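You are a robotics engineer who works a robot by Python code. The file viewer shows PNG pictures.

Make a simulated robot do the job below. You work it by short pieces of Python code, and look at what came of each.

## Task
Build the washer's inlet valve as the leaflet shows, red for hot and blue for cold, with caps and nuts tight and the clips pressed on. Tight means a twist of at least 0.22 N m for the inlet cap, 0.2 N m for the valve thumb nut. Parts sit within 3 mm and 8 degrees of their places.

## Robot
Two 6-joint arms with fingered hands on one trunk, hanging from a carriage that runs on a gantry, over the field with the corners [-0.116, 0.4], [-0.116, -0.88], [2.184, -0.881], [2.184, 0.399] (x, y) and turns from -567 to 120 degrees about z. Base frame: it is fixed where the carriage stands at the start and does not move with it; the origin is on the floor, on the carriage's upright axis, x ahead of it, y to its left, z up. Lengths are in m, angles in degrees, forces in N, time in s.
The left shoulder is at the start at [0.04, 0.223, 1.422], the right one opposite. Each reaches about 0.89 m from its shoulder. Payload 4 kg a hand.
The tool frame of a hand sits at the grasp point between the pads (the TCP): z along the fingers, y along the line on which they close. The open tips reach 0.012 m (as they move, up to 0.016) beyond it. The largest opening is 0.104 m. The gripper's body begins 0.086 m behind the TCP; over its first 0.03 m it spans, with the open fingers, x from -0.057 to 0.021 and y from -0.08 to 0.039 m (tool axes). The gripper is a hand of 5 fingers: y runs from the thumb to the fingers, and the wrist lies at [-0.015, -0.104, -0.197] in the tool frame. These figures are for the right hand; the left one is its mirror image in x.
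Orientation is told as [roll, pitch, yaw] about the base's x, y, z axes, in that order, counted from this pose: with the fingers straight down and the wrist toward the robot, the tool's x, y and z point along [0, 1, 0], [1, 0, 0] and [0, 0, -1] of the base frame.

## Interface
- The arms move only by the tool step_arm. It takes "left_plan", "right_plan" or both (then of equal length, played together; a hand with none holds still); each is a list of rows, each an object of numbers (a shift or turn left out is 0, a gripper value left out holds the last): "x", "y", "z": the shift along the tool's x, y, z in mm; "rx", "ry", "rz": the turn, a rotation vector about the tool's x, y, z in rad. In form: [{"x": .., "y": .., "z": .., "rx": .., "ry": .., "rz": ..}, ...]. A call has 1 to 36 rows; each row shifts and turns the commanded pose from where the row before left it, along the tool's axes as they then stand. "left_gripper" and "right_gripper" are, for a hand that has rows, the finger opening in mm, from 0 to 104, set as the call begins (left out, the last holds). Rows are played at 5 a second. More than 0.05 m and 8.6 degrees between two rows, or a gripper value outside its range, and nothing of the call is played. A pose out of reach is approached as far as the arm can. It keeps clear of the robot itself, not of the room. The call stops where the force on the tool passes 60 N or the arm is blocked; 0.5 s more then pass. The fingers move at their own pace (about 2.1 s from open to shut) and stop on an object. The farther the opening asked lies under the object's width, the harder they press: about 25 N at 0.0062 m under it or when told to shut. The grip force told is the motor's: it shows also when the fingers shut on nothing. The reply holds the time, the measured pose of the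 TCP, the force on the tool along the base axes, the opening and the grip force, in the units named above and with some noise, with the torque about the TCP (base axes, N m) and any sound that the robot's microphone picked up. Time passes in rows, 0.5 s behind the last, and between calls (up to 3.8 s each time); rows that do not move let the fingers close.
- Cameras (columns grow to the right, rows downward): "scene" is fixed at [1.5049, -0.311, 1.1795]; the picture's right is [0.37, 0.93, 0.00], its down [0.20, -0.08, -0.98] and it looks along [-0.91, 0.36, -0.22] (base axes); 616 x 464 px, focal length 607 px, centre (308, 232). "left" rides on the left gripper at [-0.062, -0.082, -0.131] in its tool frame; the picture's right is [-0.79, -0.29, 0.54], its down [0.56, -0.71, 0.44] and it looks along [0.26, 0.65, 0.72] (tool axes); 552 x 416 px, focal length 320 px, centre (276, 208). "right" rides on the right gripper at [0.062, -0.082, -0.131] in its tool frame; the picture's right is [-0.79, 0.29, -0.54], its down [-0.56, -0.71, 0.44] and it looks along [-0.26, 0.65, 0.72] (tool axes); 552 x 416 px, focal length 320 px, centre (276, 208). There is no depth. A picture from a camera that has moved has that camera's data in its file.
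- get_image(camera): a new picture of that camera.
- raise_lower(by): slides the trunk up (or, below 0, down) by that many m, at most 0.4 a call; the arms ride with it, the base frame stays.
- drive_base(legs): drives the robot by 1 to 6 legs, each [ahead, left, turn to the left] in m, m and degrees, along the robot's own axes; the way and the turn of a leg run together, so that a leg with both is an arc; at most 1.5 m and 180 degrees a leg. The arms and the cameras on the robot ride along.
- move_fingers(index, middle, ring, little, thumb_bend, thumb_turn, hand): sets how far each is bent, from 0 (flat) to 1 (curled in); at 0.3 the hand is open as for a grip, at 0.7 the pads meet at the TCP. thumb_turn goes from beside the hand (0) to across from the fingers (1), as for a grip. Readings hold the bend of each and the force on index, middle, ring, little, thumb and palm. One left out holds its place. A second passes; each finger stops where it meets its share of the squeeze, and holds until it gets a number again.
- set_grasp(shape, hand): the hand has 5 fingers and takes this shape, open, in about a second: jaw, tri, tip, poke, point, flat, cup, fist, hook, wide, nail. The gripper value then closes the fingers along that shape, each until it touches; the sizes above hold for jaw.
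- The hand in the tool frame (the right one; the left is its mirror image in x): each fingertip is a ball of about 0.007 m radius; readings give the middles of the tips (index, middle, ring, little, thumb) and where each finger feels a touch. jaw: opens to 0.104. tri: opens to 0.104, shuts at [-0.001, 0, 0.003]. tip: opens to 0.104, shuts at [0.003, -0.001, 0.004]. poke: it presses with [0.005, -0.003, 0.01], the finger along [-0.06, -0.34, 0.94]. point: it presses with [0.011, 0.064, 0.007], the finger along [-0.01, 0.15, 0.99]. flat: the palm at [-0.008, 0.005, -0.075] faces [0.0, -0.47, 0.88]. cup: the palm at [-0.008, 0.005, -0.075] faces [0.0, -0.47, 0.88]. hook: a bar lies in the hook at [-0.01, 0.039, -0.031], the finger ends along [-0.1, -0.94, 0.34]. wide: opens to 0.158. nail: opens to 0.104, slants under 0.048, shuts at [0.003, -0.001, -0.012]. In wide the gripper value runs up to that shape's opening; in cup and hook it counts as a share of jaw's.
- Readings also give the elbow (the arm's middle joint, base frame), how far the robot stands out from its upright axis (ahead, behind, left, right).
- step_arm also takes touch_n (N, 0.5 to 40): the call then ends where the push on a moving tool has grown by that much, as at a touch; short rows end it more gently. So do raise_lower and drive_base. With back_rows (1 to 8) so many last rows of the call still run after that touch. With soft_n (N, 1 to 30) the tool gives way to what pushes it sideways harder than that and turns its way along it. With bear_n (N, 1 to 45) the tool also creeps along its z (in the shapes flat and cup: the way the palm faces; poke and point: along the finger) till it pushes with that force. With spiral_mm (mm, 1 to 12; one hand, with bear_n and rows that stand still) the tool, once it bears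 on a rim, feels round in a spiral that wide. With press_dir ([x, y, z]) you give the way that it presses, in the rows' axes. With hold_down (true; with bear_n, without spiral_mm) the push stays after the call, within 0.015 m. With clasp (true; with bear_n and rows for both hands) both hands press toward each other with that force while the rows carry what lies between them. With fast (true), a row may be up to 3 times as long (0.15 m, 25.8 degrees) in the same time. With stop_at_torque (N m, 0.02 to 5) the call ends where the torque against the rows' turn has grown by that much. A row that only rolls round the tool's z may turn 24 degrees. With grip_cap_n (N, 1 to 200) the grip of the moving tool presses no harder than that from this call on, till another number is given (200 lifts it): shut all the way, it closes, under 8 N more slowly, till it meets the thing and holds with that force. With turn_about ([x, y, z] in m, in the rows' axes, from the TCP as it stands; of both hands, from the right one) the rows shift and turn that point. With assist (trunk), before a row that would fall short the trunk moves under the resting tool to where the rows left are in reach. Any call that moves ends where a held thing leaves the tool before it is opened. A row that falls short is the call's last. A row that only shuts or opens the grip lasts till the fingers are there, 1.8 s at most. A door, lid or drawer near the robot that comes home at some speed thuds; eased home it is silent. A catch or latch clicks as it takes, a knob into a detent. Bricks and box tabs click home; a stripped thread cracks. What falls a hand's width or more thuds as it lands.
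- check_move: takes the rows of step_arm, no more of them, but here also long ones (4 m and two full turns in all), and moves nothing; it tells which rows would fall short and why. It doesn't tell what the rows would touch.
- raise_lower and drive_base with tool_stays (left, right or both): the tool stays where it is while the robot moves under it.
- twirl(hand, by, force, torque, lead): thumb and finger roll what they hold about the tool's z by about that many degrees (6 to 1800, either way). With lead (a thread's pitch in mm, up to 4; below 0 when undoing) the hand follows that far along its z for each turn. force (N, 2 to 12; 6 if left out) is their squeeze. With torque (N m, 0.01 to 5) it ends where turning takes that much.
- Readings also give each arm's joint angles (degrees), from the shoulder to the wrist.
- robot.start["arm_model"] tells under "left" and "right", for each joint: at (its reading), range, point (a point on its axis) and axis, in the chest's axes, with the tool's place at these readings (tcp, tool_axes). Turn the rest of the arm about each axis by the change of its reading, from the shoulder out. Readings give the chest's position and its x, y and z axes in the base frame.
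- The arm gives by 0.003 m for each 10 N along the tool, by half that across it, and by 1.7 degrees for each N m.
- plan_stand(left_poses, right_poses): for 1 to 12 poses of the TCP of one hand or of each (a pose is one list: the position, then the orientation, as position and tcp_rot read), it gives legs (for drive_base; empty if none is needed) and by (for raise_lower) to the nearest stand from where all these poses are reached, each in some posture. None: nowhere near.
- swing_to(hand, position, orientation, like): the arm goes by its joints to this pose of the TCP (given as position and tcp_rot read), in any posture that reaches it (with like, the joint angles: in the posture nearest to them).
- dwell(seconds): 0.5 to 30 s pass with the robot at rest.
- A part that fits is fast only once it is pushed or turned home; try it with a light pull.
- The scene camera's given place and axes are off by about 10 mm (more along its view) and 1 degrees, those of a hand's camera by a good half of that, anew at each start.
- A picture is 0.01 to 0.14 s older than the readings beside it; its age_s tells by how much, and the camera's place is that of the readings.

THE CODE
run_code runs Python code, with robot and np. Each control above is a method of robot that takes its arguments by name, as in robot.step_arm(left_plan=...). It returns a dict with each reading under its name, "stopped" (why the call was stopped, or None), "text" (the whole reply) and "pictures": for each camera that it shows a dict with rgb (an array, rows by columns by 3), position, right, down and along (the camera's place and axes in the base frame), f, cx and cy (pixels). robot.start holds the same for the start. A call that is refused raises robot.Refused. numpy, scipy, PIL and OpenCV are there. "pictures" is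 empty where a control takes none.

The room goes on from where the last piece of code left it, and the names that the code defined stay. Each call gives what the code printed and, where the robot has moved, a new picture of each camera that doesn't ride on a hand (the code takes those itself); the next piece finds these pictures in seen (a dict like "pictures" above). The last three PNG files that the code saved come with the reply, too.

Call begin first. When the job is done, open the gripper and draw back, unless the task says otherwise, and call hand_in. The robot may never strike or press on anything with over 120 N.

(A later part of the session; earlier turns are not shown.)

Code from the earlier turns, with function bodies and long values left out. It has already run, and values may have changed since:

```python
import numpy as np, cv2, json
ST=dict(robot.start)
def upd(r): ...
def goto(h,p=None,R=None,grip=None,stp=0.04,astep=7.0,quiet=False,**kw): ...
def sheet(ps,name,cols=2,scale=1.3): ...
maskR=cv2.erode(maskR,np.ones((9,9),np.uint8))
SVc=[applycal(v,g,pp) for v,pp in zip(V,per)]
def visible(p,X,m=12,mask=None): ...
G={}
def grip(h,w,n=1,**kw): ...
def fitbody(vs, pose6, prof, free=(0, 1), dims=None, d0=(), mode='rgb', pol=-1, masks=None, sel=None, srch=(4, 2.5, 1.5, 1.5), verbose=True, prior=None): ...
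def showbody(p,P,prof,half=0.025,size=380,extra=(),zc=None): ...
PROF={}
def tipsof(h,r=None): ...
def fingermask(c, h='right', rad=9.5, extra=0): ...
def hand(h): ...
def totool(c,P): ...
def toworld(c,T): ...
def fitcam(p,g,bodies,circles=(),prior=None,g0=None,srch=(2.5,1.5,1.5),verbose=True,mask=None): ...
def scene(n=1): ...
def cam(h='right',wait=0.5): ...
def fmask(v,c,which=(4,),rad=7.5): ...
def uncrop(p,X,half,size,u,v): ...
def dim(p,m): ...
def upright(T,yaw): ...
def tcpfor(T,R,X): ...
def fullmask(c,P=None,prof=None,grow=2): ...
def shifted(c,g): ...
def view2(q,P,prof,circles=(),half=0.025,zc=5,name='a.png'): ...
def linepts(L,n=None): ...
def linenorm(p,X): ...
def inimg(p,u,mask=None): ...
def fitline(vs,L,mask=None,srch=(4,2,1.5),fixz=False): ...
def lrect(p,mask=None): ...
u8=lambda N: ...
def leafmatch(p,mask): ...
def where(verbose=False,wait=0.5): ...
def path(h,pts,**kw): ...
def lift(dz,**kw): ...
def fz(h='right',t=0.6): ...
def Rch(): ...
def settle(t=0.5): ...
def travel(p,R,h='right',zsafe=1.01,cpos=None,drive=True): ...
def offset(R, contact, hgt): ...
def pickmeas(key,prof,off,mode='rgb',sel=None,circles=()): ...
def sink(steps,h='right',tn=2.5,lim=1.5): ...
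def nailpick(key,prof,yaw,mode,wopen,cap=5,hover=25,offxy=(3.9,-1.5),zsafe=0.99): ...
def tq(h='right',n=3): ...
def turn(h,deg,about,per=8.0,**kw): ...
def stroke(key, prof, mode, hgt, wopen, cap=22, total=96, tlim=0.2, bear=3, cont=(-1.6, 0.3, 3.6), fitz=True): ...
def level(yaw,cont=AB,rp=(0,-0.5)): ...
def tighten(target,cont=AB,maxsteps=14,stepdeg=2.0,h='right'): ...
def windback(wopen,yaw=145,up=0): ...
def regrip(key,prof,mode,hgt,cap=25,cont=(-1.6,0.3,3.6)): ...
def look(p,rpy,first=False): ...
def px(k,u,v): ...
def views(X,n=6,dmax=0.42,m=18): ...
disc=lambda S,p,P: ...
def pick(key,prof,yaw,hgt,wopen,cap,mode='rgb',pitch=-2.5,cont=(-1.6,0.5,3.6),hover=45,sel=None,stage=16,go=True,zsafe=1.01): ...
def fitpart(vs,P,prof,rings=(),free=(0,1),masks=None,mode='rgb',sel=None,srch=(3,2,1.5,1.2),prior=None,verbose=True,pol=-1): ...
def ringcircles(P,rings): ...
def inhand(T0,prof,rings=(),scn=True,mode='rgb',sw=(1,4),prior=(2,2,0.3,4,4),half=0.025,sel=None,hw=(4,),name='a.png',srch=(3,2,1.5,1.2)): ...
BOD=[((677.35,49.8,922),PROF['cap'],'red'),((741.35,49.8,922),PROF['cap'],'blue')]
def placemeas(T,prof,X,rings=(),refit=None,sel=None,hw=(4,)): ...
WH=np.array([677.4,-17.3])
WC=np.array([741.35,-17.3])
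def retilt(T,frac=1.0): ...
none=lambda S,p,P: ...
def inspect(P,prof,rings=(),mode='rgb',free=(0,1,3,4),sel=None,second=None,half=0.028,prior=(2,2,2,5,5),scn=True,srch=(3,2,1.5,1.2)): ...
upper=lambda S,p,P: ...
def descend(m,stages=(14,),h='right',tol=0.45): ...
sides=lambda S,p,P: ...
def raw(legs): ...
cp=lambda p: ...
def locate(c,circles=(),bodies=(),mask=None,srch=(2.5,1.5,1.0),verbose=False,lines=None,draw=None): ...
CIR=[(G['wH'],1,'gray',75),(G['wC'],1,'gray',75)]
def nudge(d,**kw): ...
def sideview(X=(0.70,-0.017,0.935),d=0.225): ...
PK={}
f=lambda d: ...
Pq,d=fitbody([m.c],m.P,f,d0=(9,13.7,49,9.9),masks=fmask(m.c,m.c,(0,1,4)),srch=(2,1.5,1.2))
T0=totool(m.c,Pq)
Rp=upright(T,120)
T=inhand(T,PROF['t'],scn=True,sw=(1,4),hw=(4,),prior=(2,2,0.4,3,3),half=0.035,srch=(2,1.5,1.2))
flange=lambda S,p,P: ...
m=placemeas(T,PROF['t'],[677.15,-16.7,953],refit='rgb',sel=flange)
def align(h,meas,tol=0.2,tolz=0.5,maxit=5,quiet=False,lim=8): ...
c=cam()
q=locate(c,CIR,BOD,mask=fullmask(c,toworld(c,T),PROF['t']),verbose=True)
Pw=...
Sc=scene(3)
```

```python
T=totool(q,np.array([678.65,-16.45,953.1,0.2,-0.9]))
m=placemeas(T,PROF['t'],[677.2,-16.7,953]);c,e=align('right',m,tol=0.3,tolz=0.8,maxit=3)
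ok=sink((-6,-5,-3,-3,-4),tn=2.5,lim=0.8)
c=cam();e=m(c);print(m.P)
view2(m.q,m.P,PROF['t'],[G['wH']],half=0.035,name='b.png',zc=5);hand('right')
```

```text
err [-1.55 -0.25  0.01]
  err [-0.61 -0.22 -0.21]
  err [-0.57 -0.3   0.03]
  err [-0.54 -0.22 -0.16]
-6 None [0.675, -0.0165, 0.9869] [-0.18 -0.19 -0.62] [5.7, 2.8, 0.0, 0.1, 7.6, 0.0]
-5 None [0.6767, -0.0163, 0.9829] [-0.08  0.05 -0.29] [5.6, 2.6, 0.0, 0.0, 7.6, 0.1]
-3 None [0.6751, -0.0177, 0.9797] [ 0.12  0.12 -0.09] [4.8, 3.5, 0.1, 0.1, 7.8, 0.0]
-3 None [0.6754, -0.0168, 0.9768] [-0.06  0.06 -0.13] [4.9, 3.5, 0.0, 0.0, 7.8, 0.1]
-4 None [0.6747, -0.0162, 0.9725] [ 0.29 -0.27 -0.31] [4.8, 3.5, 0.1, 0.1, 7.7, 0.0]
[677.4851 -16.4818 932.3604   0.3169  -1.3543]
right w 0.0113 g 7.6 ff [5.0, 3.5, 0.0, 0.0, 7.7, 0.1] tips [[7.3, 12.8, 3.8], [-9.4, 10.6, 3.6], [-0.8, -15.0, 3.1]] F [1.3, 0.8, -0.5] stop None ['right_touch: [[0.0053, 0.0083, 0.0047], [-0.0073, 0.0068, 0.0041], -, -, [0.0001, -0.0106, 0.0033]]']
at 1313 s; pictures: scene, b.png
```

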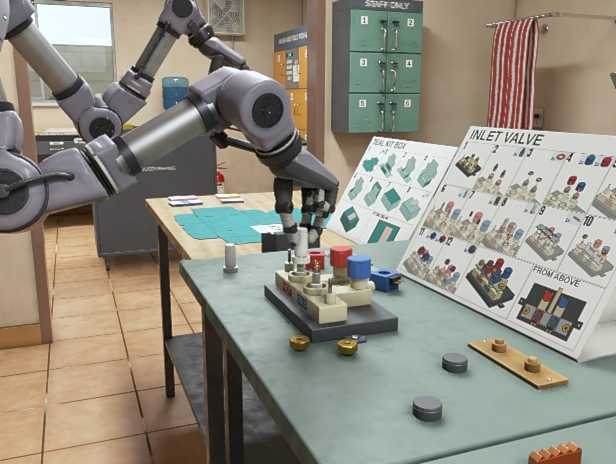

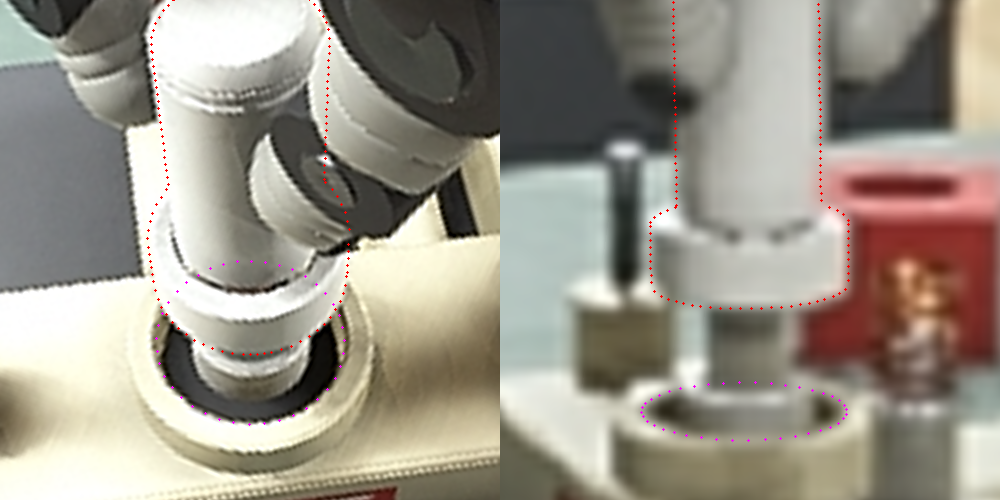

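```python
def nudge(d,**kw):
    ax=np.array(ST['chest axes'],float);d=np.array([d[0],d[1],0.])
    v=np.round([ax[0]@d,ax[1]@d]);v=(v+0.05*np.sign(v))/1000
    if not v.any(): return dict(stopped=None)
    return upd(robot.drive_base(legs=[[float(v[0]),float(v[1]),0.0]],**kw))
def align(h,meas,tol=0.55,tolz=0.5,maxit=4,quiet=False,lim=8):
    tol=max(tol,0.55)
    for i in range(maxit+1):
        c=cam(h);e=meas(c)
        if not quiet: print('  err',np.round(e,2))
        if (np.abs(e[:2]).max()<tol and abs(e[2])<tolz) or i==maxit: return c,e
        if np.hypot(e[0],e[1])>lim or abs(e[2])>25: raise RuntimeError('error too large')
        if e[2]>tolz: lift(e[2])
        nudge(np.where(np.abs(e[:2])<tol,0,e[:2]))
        if e[2]<-tolz: lift(e[2])
m=placemeas(T,PROF['t'],[*WH,921]);ok=sink((-5,-5),tn=2.5,lim=0.8)
c,e=align('right',m,tolz=1.5,maxit=2)
ok=sink((-3,-3,-2,-2,-2,-2,-2),tn=2.5,lim=0.9)
c=cam();e=m(c);print(m.P)
view2(m.q,m.P,PROF['t'],[G['wH']],half=0.035,name='b.png',zc=15);hand('right')
```

```text
-5 None [0.674, -0.0163, 0.967] [ 0.21  0.05 -0.3 ] [5.3, 3.3, 0.0, 0.1, 8.0, 0.0]
-5 None [0.6756, -0.0155, 0.9628] [-0.01  0.13 -0.12] [5.0, 3.5, 0.1, 0.0, 7.7, 0.0]
  err [-0.13 -0.92 -1.41]
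  err [-0.13  0.08 -1.37]
-3 None [0.6752, -0.0167, 0.9597] [-0.23  0.04 -0.19] [5.3, 3.3, 0.0, 0.0, 7.8, 0.0]
-3 None [0.6764, -0.0174, 0.9558] [-0.49  0.21  0.24] [6.3, 2.3, 0.0, 0.0, 7.8, 0.1]
-2 None [0.6758, -0.0177, 0.955] [ 0.06 -0.08 -0.08] [5.3, 2.8, 0.0, 0.0, 7.4, 0.0]
-2 None [0.6746, -0.018, 0.9511] [-0.45  0.29 -0.05] [5.6, 3.0, 0.0, 0.1, 7.9, 0.1]
-2 None [0.6745, -0.0173, 0.9506] [0.06 0.07 1.18] [5.7, 3.2, 0.1, 0.1, 7.9, 0.0]
[677.5473 -17.2688 910.7855   0.2594  -1.1102]
right w 0.0104 g 8.3 ff [5.7, 3.1, 0.0, 0.0, 7.8, 0.1] tips [[7.5, 11.7, 4.7], [-9.4, 10.6, 3.6], [-0.4, -15.4, 3.3]] F [-0.1, 0.5, 2.7] stop None ['right_touch: [[0.0042, 0.0077, 0.0034], [-0.007, 0.0071, 0.0037], -, -, [0.0003, -0.0102, 0.0035]]']
at 1325 s; pictures: scene, b.png
```

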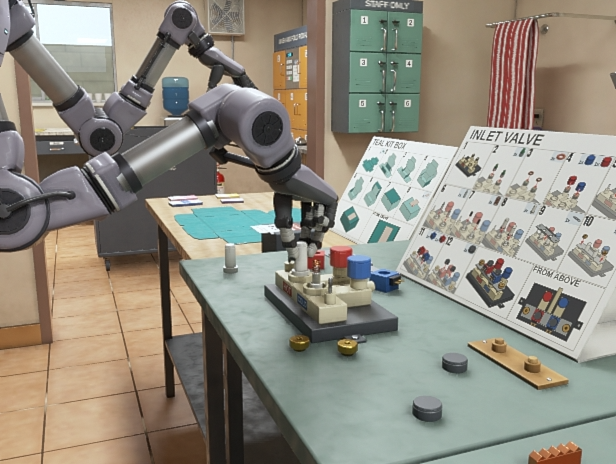

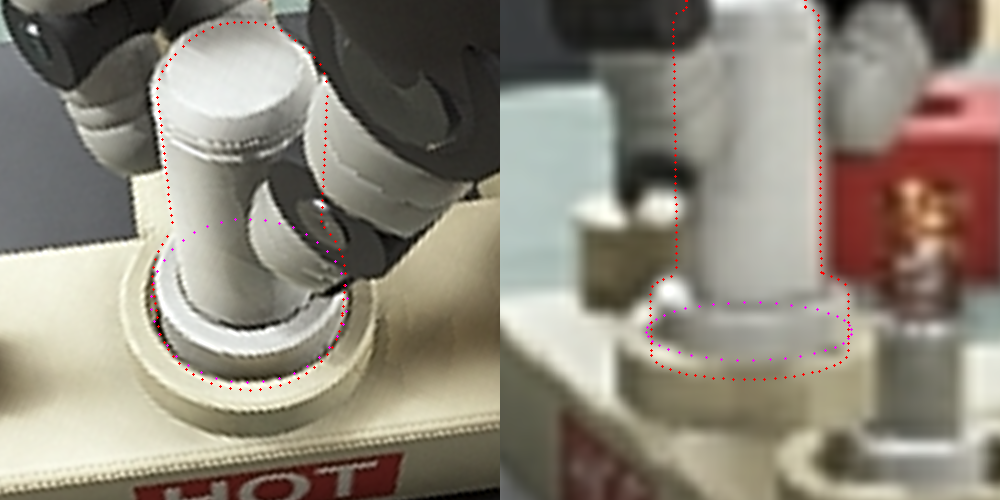

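```python
lift(-0.8);print(fz());c=cam();m(c);print(fitpart([m.q],m.P,PROF['t'],masks=[fmask(m.q,m.q)],free=(0,2),sel=lambda S,p,P:S[:,0]>0,srch=(1.5,1.2)))
lift(0.8);grip('right',32,3);hand('right');lift(12);lift(23)
tubetop=lambda S,p,P:S[:,0]>0
PT1=inspect((*WH,910.8,0,0),PROF['t'],mode='blue',free=(0,1,2,3,4),sel=tubetop,second=([0.705,-0.005,1.0],[0,-10,150]),half=0.035,scn=False)
```

```text
[ 0.19 -0.24  2.16]
pose [677.45 -17.14 911.36   0.27  -1.11] n 62 med 0.15
[677.4494 -17.1415 911.3608   0.269   -1.1113]
right w 0.0318 g 0.1 ff [0.0, 0.0, 0.0, 0.0, 0.0, 0.0] tips [[8.0, 23.7, 4.2], [-10.0, 23.0, 3.7], [-0.8, -23.9, 2.9]] F [-0.3, 0.2, 0.5] stop None []
pose [677.01 -17.06 910.54   0.71   0.96] n 35 med 0.07
at 1334 s; pictures: scene, a.png
```

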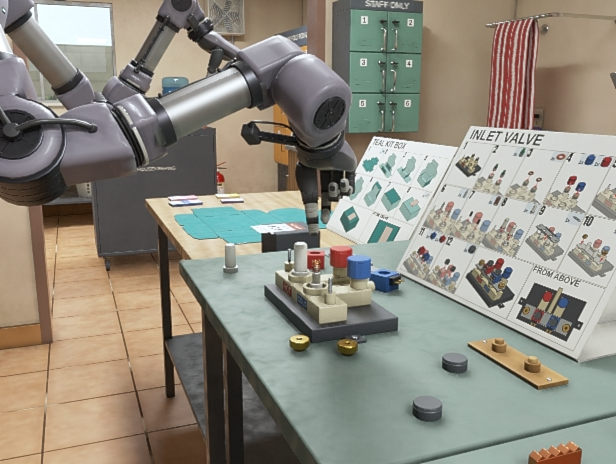

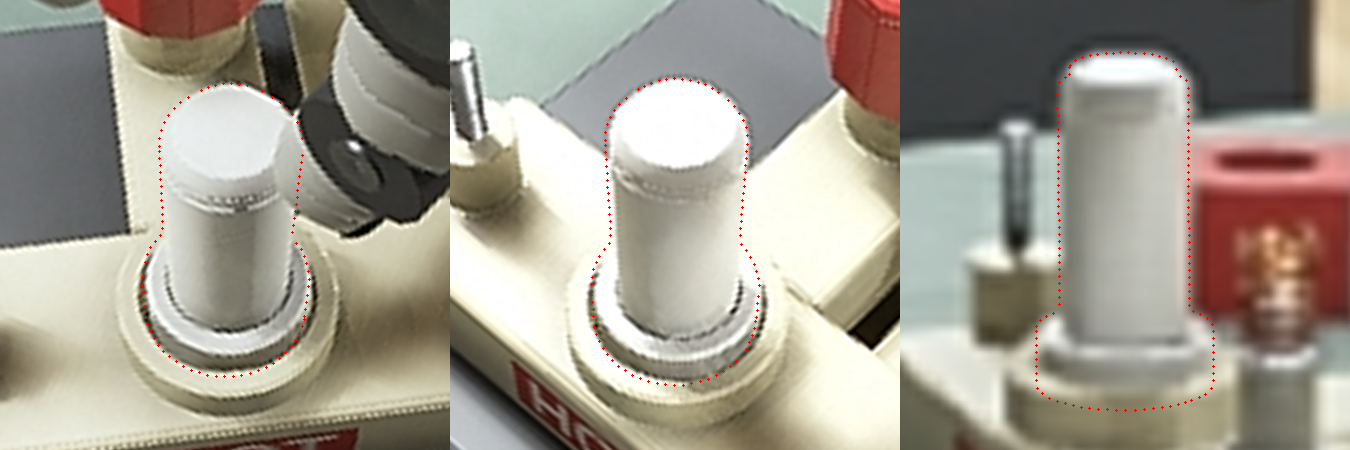

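```python
m=pick('t1',PROF['t'],95,37,32,8,pitch=-2.5,cont=(-1.6,0.3,3.6),hover=50,stage=24,go=False,zsafe=1.03)
T0=totool(m.c,m.P)
grip('right',0,8,grip_cap_n=7);hand('right')
lift(25);hand('right')
T=inhand(T0,PROF['t'],scn=False,hw=(4,),prior=(2,2,0.3,4,4),half=0.035,name='c.png')
Rp=upright(T,120)
travel(tcpfor(T,Rp,[740.9,-17.1,975]),Rp,zsafe=1.04)
c=cam();q=locate(c,CIR,BOD,mask=fullmask(c,toworld(c,T),PROF['t']),verbose=True);Sc=scene(3)
def tubefit(q,Sc,P):
    Pw=fitpart([q],P,PROF['t'],masks=[fmask(q,q)],mode='blue',sel=flange,srch=(2.5,2,1.5))
    Ps=fitpart([Sc],Pw,PROF['t'],masks=[fmask(Sc,q,(0,1,4))],sel=lambda S,p,P:S[:,0]<2,free=(1,2,3),srch=(2,1.5))
    sheet([showbody(q,Pw,PROF['t'],0.035,500),showbody(Sc,Pw,PROF['t'],0.035,500)],'a.png',2,1)
    return Pw,Ps
print(toworld(q,T));Pw,Ps=tubefit(q,Sc,toworld(q,T))
```

```text
right t 1343.2 p [0.4443, -0.0699, 0.9514] rot [0.0, -2.6, 95.1] F [0.1, -0.2, 0.7] w 0.0318 g 0.1 stop None
  q [3.4, 9.5, 0.0, 103.4, 12.2, -67.0, -3.6] chest [0.1299, -0.5748, 1.4227]
  stage [  0.83   0.03 -50.74]
  err [ -0.52  -0.6  -23.18]
  err [ 0.02  1.16 -1.3 ]
  err [-0.25 -0.53  0.79]
  err [-0.32 -0.55  0.79]
  err [-0.14  0.74 -0.87]
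right w 0.0127 g 7.0 ff [3.1, 3.3, 0.0, 0.1, 6.3, 0.1] tips [[6.9, 13.9, 3.8], [-9.9, 10.9, 3.7], [-0.2, -15.1, 2.2]] F [-0.6, -0.9, -0.3] stop None ['right_touch: [[0.0031, 0.01, 0.0042], [-0.0059, 0.0081, 0.0036], -, -, [-0.0006, -0.0088, 0.0036]]']
right w 0.0127 g 7.1 ff [3.2, 3.4, 0.0, 0.0, 6.3, 0.0] tips [[6.9, 13.9, 3.8], [-9.9, 10.9, 3.7], [-0.2, -15.1, 2.2]] F [-0.2, 0.5, -0.2] stop None ['right_touch: [[0.0028, 0.0092, 0.0038], [-0.0057, 0.0082, 0.0034], -, -, [-0.0001, -0.0088, 0.0023]]']
pose [446.44 -70.31 884.63  -2.19  -1.1 ] n 132 med 0.08
(array([-1.8166, -2.1893, 41.3836]), array([ 0.0157,  0.0846, -0.9962])) from (array([-1.5314, -0.6087, 41.4625]), array([-0.0002,  0.0459, -0.9989]))
right t 1367.6 p [0.7404, -0.0196, 1.0154] rot [0.8, -4.7, 119.8] F [0.7, 0.8, -0.5] w 0.0108 g 7.7 stop None
  q [5.4, 13.1, 0.0, 115.1, 31.6, -81.1, -20.4] chest [0.4757, -0.51, 1.4217]
corr [-0.48  0.57  0.25] rot [0.037 0.053 0.03 ] edges 188 med 0.13 leaf 52
[740.0512 -17.3617 974.7399  -0.0356  -1.2446]
pose [739.46 -17.69 974.74  -0.04  -1.24] n 8 med 0.15
pose [739.46 -19.12 974.57  -0.87  -1.24] n 48 med 0.17
at 1368 s; pictures: scene, b.png, c.png, a.png
```

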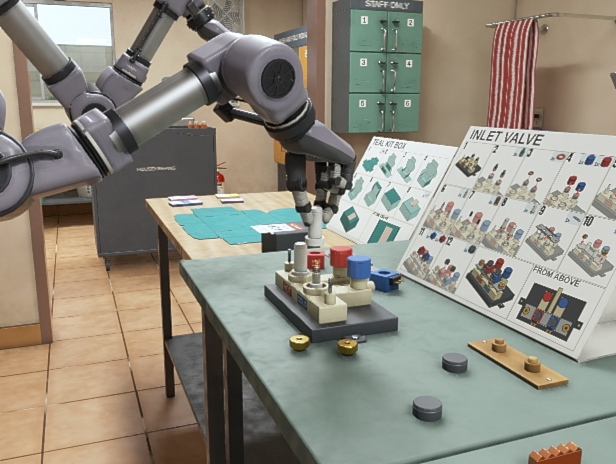

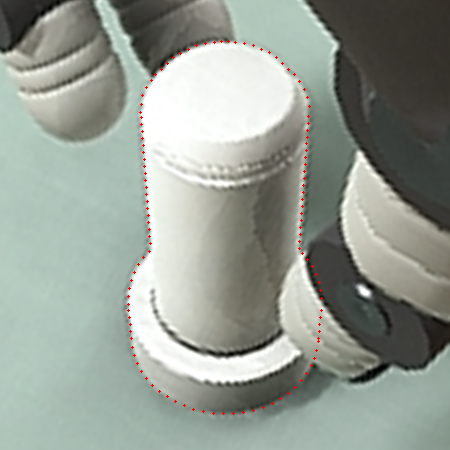

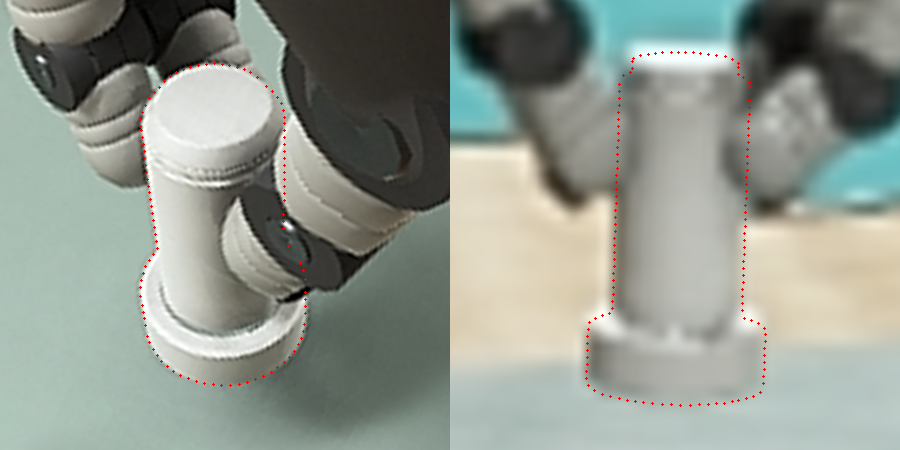

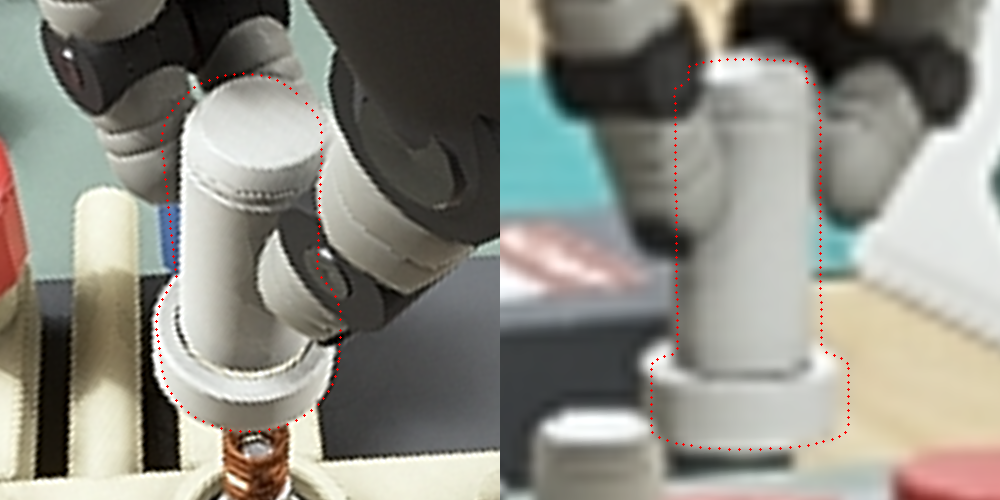

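```python
Pj=fitpart([q,Sc],(739.3,-18.9,975.0,-0.8,1.3),PROF['t'],masks=[fmask(q,q),fmask(Sc,q,(0,1,4))],free=(0,1,2,3,4),srch=(1.5,1.2,1.2),prior=(2,2,2,3,3),sel=lambda S,p,P:(S[:,0]!=1)|(S[:,2]<0.45)|(S[:,2]>0.9))
T=totool(q,Pj);print(T)
sheet([showbody(q,Pj,PROF['t'],0.035,500),showbody(Sc,Pj,PROF['t'],0.035,500)],'a.png',2,1)
m=placemeas(T,PROF['t'],[740.8,-17.1,953]);c,e=align('right',m,tolz=1,maxit=3)
view2(m.q,m.P,PROF['t'],[(*PK['C'][:2]/1000,0.950,0.0058),G['wC']],half=0.035,name='b.png',zc=0);hand('right')
```

```text
pose [738.23 -18.35 975.49   0.72   3.19] n 163 med 0.15
(array([ 0.2609, -2.077 , 40.6569]), array([-0.028 ,  0.045 , -0.9985]))
  err [  2.51   1.27 -22.49]
  err [ 1.58  0.27 -0.04]
  err [-0.35  0.31 -0.09]
right w 0.0116 g 7.0 ff [3.8, 4.1, 0.0, 0.1, 6.7, 0.0] tips [[6.9, 12.4, 4.4], [-10.7, 9.8, 3.5], [-0.3, -15.0, 3.2]] F [0.2, -0.5, -0.1] stop None ['right_touch: [[0.0033, 0.0089, 0.0038], [-0.0063, 0.0069, 0.0033], -, -, [-0.0009, -0.01, 0.0026]]']
at 1372 s; pictures: scene, a.png, b.png
```

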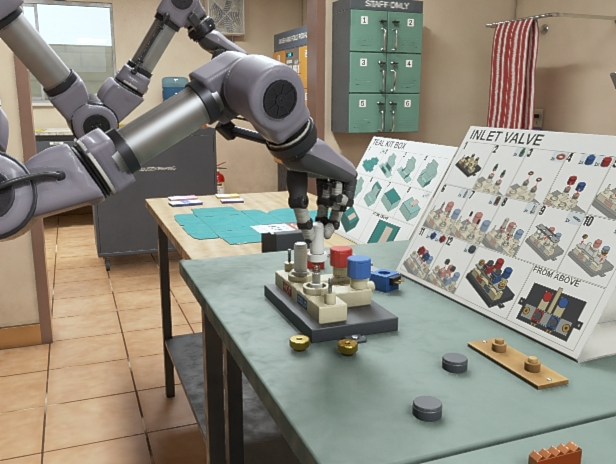

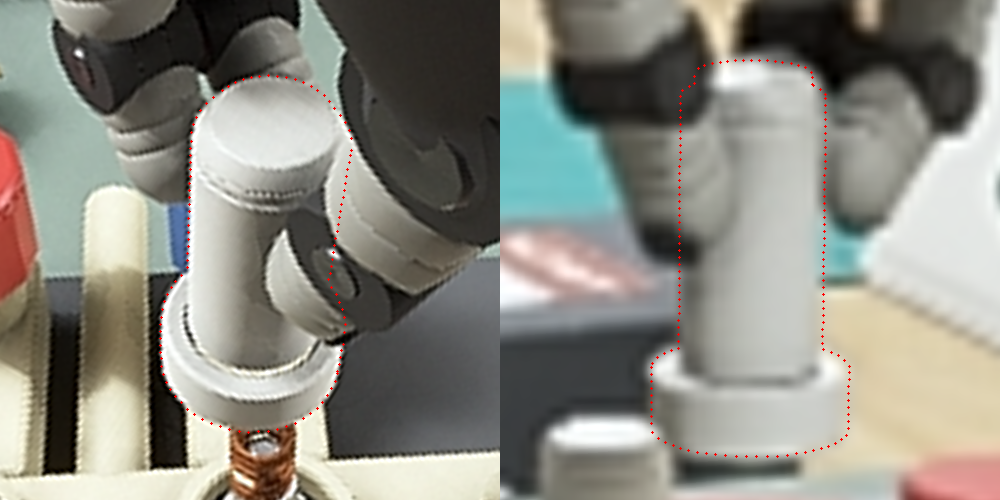

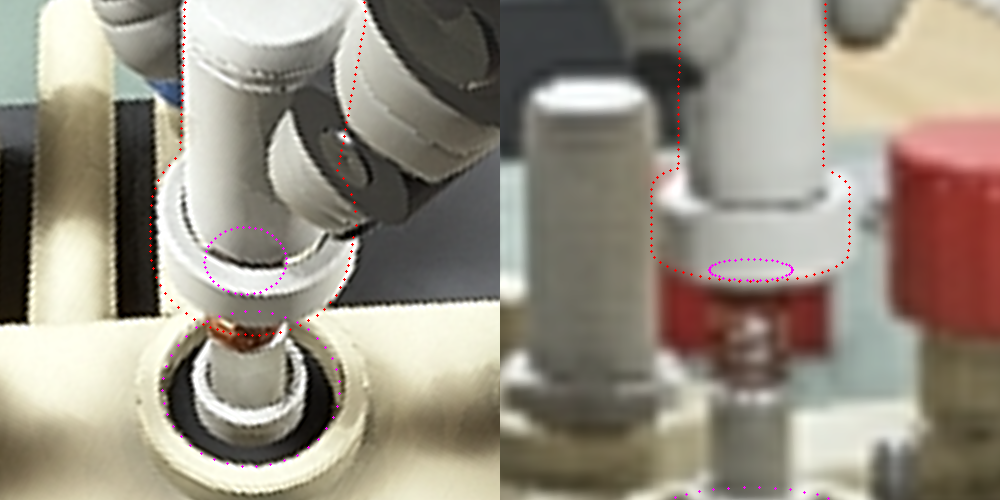

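```python
tsel=lambda S,p,P:(S[:,0]!=1)|(S[:,2]<0.45)|(S[:,2]>0.9)
def refit_t(T,name='a.png'):
    c=cam();q=locate(c,CIR,BOD,mask=fullmask(c,toworld(c,T),PROF['t']));Sc=scene(3)
    Pj=fitpart([q,Sc],toworld(q,T),PROF['t'],masks=[fmask(q,q),fmask(Sc,q,(0,1,4))],free=(0,1,2,3,4),srch=(2.5,1.5,1.2),prior=(2,2,0.7,3,3),sel=tsel)
    sheet([showbody(q,Pj,PROF['t'],0.04,500,[G['wC']],15),showbody(Sc,Pj,PROF['t'],0.04,500,[G['wC']],15)],name,2,1)
    return totool(q,Pj),Pj
T,Pj=refit_t(T)
tip=Pj[:2]+np.radians([Pj[4],-Pj[3]])*12;print('bore entry',tip)
nudge(np.array([740.7,-17.1])-tip)
ok=sink((-6,-4,-3,-3,-4),tn=2.5,lim=0.8)
T,Pj=refit_t(T,'b.png');hand('right')
```

```text
pose [742.15 -16.11 953.21   2.61   1.76] n 154 med 0.19
bore entry [742.5232 -16.654 ]
-6 None [0.7418, -0.0174, 0.9865] [ 0.03 -0.12 -0.13] [3.9, 3.7, 0.0, 0.1, 6.6, 0.0]
-4 None [0.7405, -0.0184, 0.9838] [-0.01  0.06  0.1 ] [4.0, 3.7, 0.0, 0.0, 6.6, 0.0]
-3 None [0.741, -0.0179, 0.9803] [0.06 0.17 0.22] [4.2, 3.3, 0.1, 0.0, 6.3, 0.0]
-3 None [0.7404, -0.0182, 0.9765] [-0.12 -0.01 -0.15] [4.2, 3.2, 0.0, 0.1, 6.3, 0.0]
-4 None [0.7412, -0.0186, 0.9736] [-0.31  0.25 -0.08] [4.3, 2.8, 0.0, 0.0, 6.0, 0.0]
pose [739.62 -17.14 933.48   0.74   1.9 ] n 156 med 0.18
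right w 0.0125 g 7.7 ff [4.5, 2.9, 0.0, 0.1, 5.9, 0.1] tips [[7.1, 13.6, 3.7], [-9.9, 11.1, 3.8], [1.6, -15.3, 2.9]] F [-0.3, 0.0, -0.2] stop None ['right_touch: [[0.0043, 0.009, 0.0041], [-0.0067, 0.0084, 0.0038], -, -, [0.0, -0.0093, 0.0026]]']
at 1382 s; pictures: scene, a.png, b.png
```

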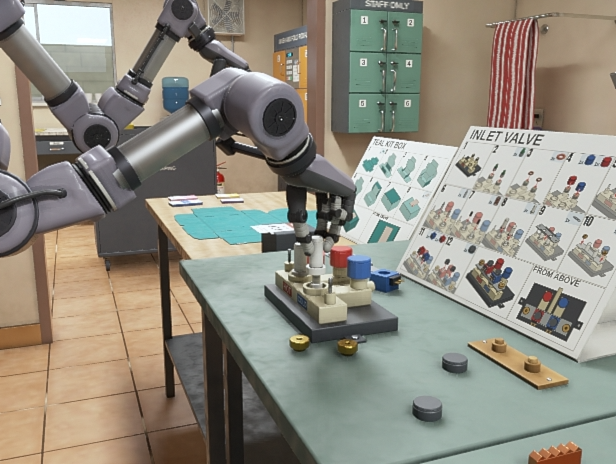

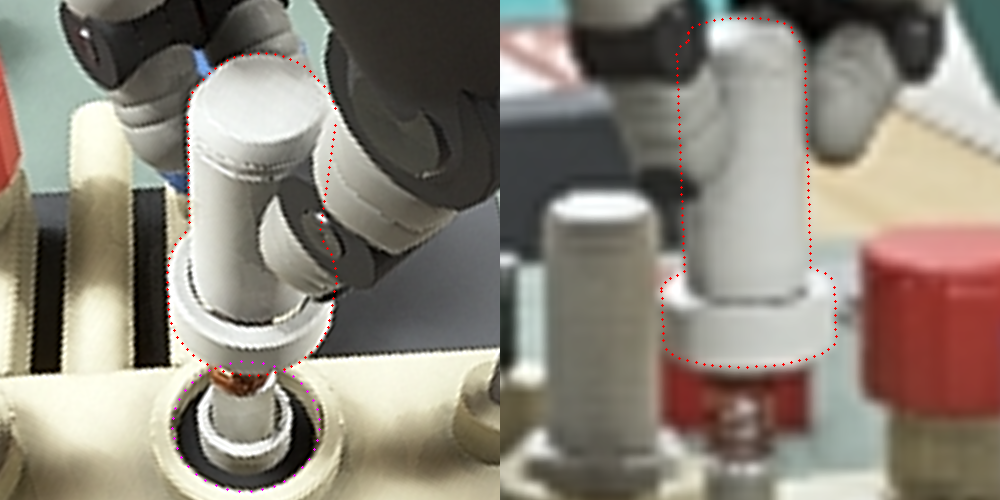

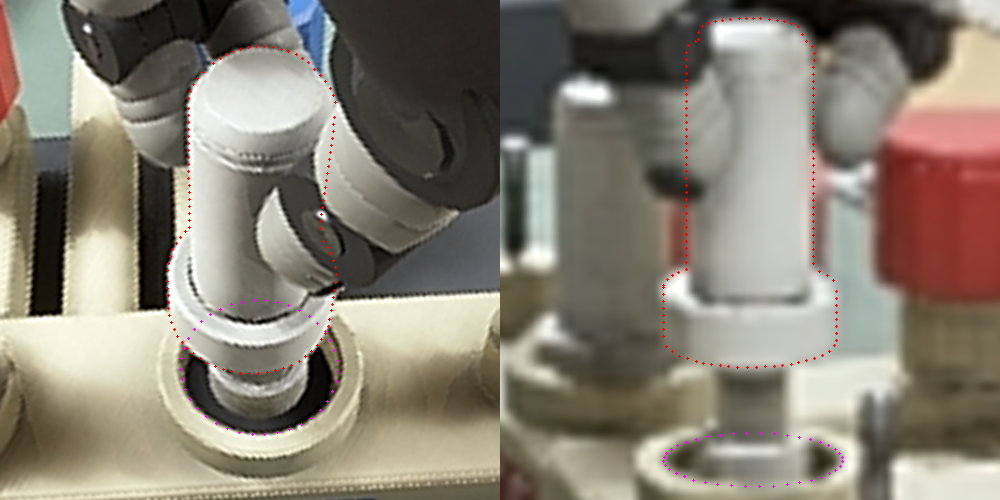

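```python
nudge([1,0]);ok=sink((-6,-5),tn=2.5,lim=0.8)
T,Pj=refit_t(T,'a.png');nudge(WC-Pj[:2]);
ok=sink((-3,-3,-2,-2,-2,-2),tn=2.5,lim=0.9)
T,Pj=refit_t(T,'b.png');hand('right')
```

```text
-6 None [0.7427, -0.0182, 0.9674] [ 0.04 -0.11  0.13] [4.0, 3.2, 0.0, 0.0, 6.0, 0.0]
-5 None [0.7416, -0.018, 0.963] [-0.27 -0.08 -0.25] [4.0, 3.2, 0.0, 0.0, 5.9, 0.0]
pose [740.75 -16.45 922.59   1.37   2.26] n 153 med 0.19
-3 None [0.7426, -0.0195, 0.961] [ 0.17 -0.86 -0.16] [4.0, 3.2, 0.0, 0.0, 5.9, 0.0]
-3 None [0.7433, -0.0179, 0.9583] [ 0.16 -0.03 -0.17] [3.9, 3.2, 0.1, 0.0, 5.8, 0.0]
-2 None [0.7425, -0.0189, 0.9556] [-0.03  0.42  0.05] [3.8, 3.2, 0.1, 0.1, 5.8, 0.0]
-2 None [0.742, -0.0203, 0.9538] [-0.14 -0.21  0.26] [3.9, 3.1, 0.0, 0.0, 5.8, 0.1]
-2 None [0.7429, -0.0182, 0.9513] [0.02 0.46 0.19] [4.1, 3.4, 0.1, 0.0, 5.9, 0.0]
-2 the force on the tool changed by as much as was asked; the commanded pose is now the measured one [0.743, -0.0177, 0.951] [0.1  0.4  1.36] [4.6, 3.1, 0.0, 0.0, 6.2, 0.0]
pose [742.27 -16.28 911.59   3.54   0.48] n 151 med 0.3
right w 0.0109 g 7.2 ff [4.5, 3.0, 0.0, 0.1, 6.2, 0.0] tips [[7.1, 13.6, 3.7], [-9.9, 11.1, 3.8], [0.7, -14.7, 3.0]] F [0.3, 0.0, 1.2] stop None ['right_touch: [[0.0039, 0.0092, 0.0033], [-0.0058, 0.0076, 0.0036], -, -, [-0.0002, -0.0093, 0.0031]]']
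at 1396 s; pictures: scene, a.png, b.png
```

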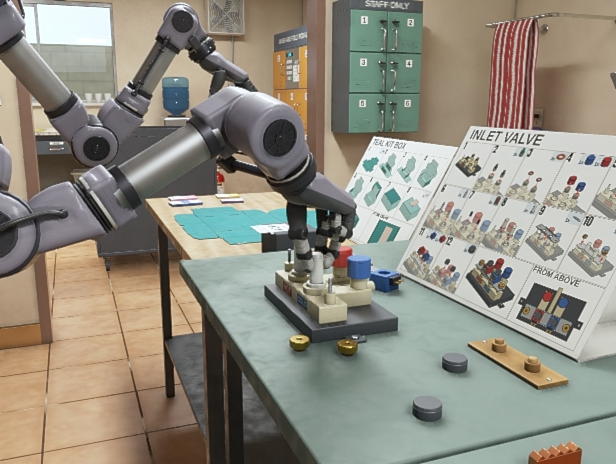

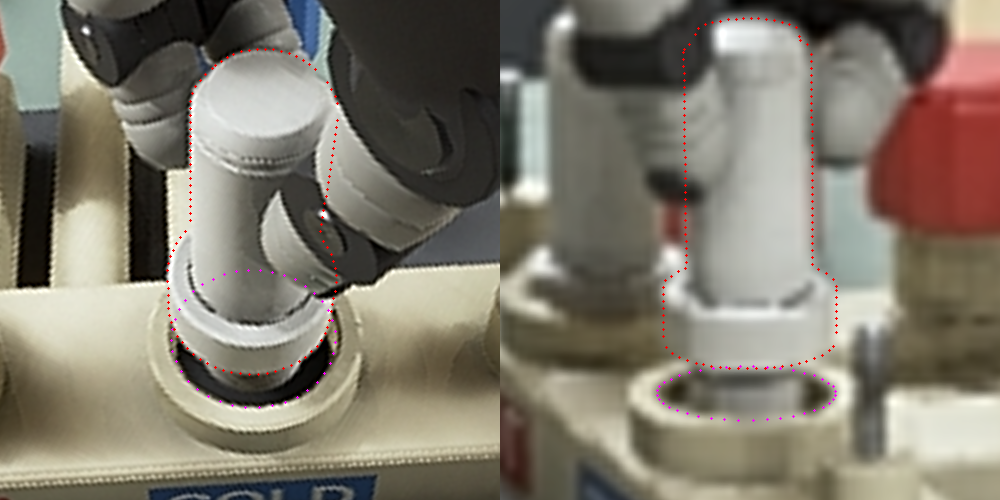

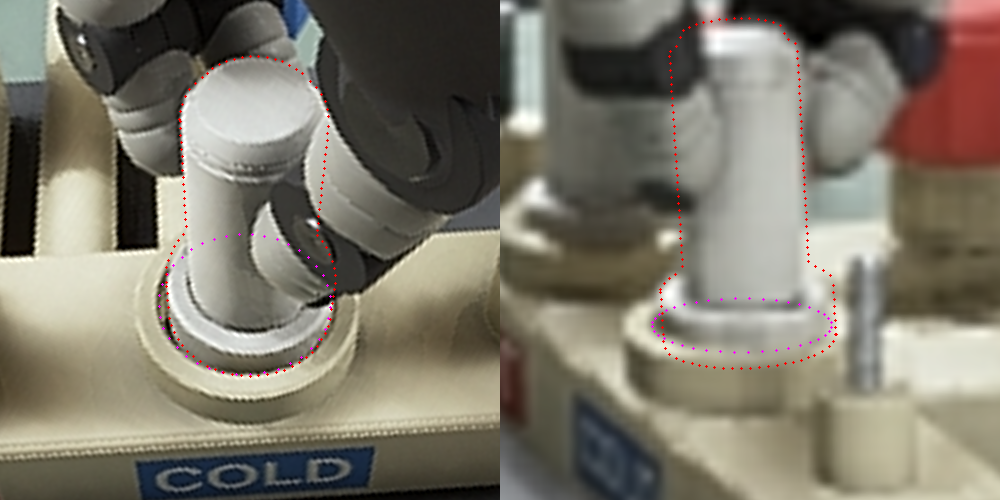

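```python
grip('right',32,3);hand('right');lift(12);lift(28)
vs=[]
CIR=[(G['wH'],1,'gray',60),(G['wC'],1,'gray',60)]
for p,rpy in (([0.77,0.0,1.01],[0,-5,150]),([0.74,0.02,1.01],[0,-10,110]),([0.76,0.03,1.01],[0,-10,70]),([0.82,0.0,1.01],[0,-10,120])):
    goto('right',p,rpy,quiet=True);c=cam();vs.append(locate(c,(),BOD,verbose=True))
vs.append(sideview());Sc=scene(4)
PT={};ims=[]
for k,X_ in (('H',WH),('C',WC)):
    v2=[v for v in vs if visible(v,np.r_[X_,945]/1000,25,fullmask(v))]
    PT[k]=fitpart(v2+[Sc],(*X_,910.8,0,0),PROF['t'],masks=[fullmask(v) for v in v2]+[None],free=(0,1,2,3,4),sel=lambda S,p,P:S[:,0]>0,srch=(2,1.5,1.2),prior=(1,1,2,2,2))
    ims+=[showbody(v,PT[k],PROF['t'],0.035,380) for v in (v2*2)[:2]+[v2[-1],Sc]]
sheet(ims,'a.png',4,1)
ST_={}
for k,x in (('H',627.35),('C',791.35)):
    v2=[v for v in vs+SVc if visible(v,np.r_[x,-17.3,935]/1000,20,maskR if 'tips' not in v else fullmask(v)) and np.linalg.norm(v['position']-[x/1000,0,0.93])<0.3]
    ST_[k],d=fitbody(v2,(x,-17.3,920),lambda d:[(1,d[0],d[1])],d0=(20,3),sel=lambda S,p,P:S[:,2]>0.1,srch=(2,1.5,1.2))
```

```text
right w 0.0311 g 0.1 ff [0.0, 0.0, 0.0, 0.0, 0.0, 0.0] tips [[8.2, 22.8, 4.1], [-11.0, 23.0, 3.9], [0.1, -23.8, 2.6]] F [1.3, 0.1, 0.2] stop None []
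corr [-0.66 -0.01  0.15] rot [0.025 0.011 0.015] edges 155 med 0.14 leaf 11
corr [-0.13  1.2  -1.01] rot [0.019 0.026 0.012] edges 157 med 0.12 leaf 70
corr [ 0.73  0.65 -0.6 ] rot [-0.007  0.089 -0.018] edges 126 med 0.13 leaf 148
corr [-0.87  0.13 -0.29] rot [ 0.019 -0.047  0.014] edges 178 med 0.12 leaf 87
right t 1417.1 p [0.7923, -0.0851, 0.943] rot [0.2, -41.8, 89.9] F [0.0, 0.6, 0.1] w 0.0307 g 0.1 stop None
  q [5.2, 7.1, 0.0, 81.0, 19.7, -7.7, -12.8] chest [0.4684, -0.6945, 1.4227]
corr [-0.42  0.99  0.05] rot [-0.001  0.047  0.016] edges 167 med 0.15 leaf 146
pose [677.1  -16.3  909.93   0.94   0.52] n 394 med 0.17
pose [741.76 -17.51 910.02   0.04   0.06] n 364 med 0.18
pose [627.23 -17.   920.     0.     0.  ] dims [19.13  2.72] views 6 n 220 med 0.29
pose [791.42 -17.22 920.     0.     0.  ] dims [19.64  2.64] views 10 n 284 med 0.32
at 1420 s; pictures: scene, a.png
```

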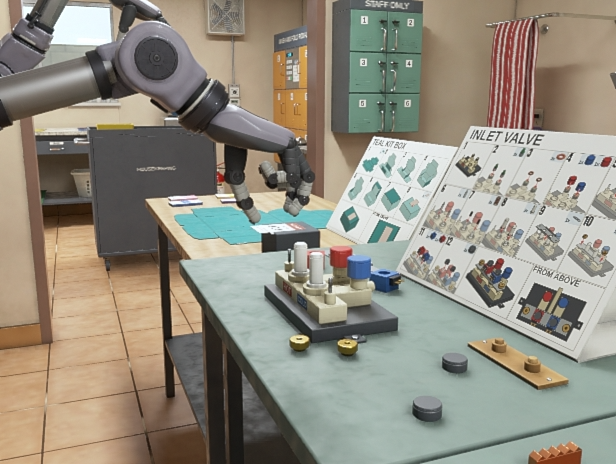

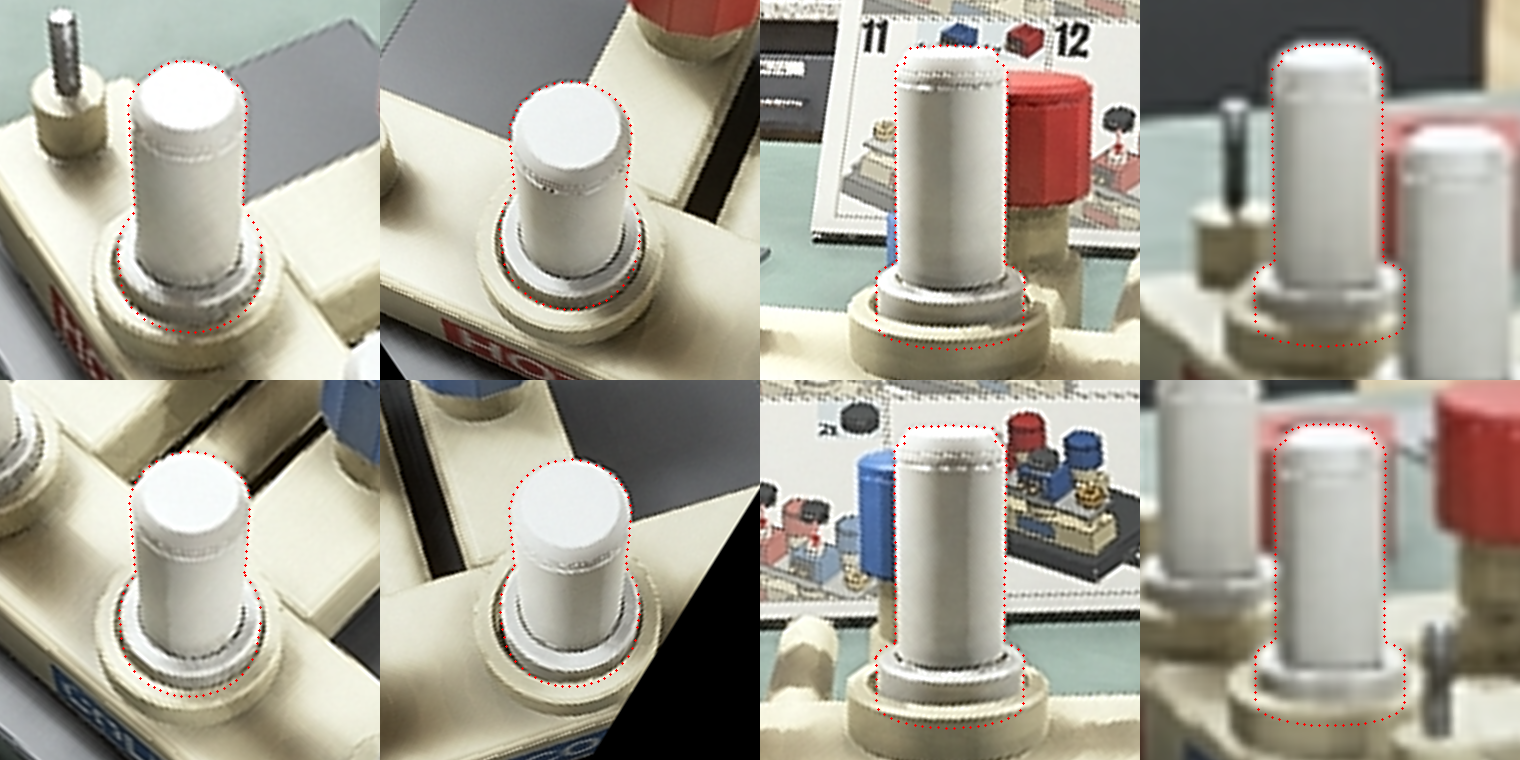

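```python
BOD=[((677.35,49.8,922),PROF['cap'],'red'),((741.35,49.8,922),PROF['cap'],'blue')];CIR=[]
PV=[]
travel([0.52,0.17,0.94],[0,0,100]);c=cam();PV.append(c)
for p,rpy in (([0.50,0.17,0.935],[0,0,160]),([0.44,0.19,0.935],[0,0,60]),([0.50,0.13,0.945],[0,-30,90])):
    goto('right',p,rpy,quiet=True);c=cam();PV.append(c)
sheet(PV,'a.png',2,1.4)
```

```text
right t 1430.2 p [0.5203, 0.1696, 0.9411] rot [0.1, 0.0, 99.7] F [0.3, 0.1, -0.5] w 0.0307 g 0.0 stop None
  q [2.5, 10.1, 0.0, 103.8, 15.6, -69.5, -8.0] chest [0.2116, -0.3217, 1.4227]
at 1440 s; pictures: scene, a.png
```

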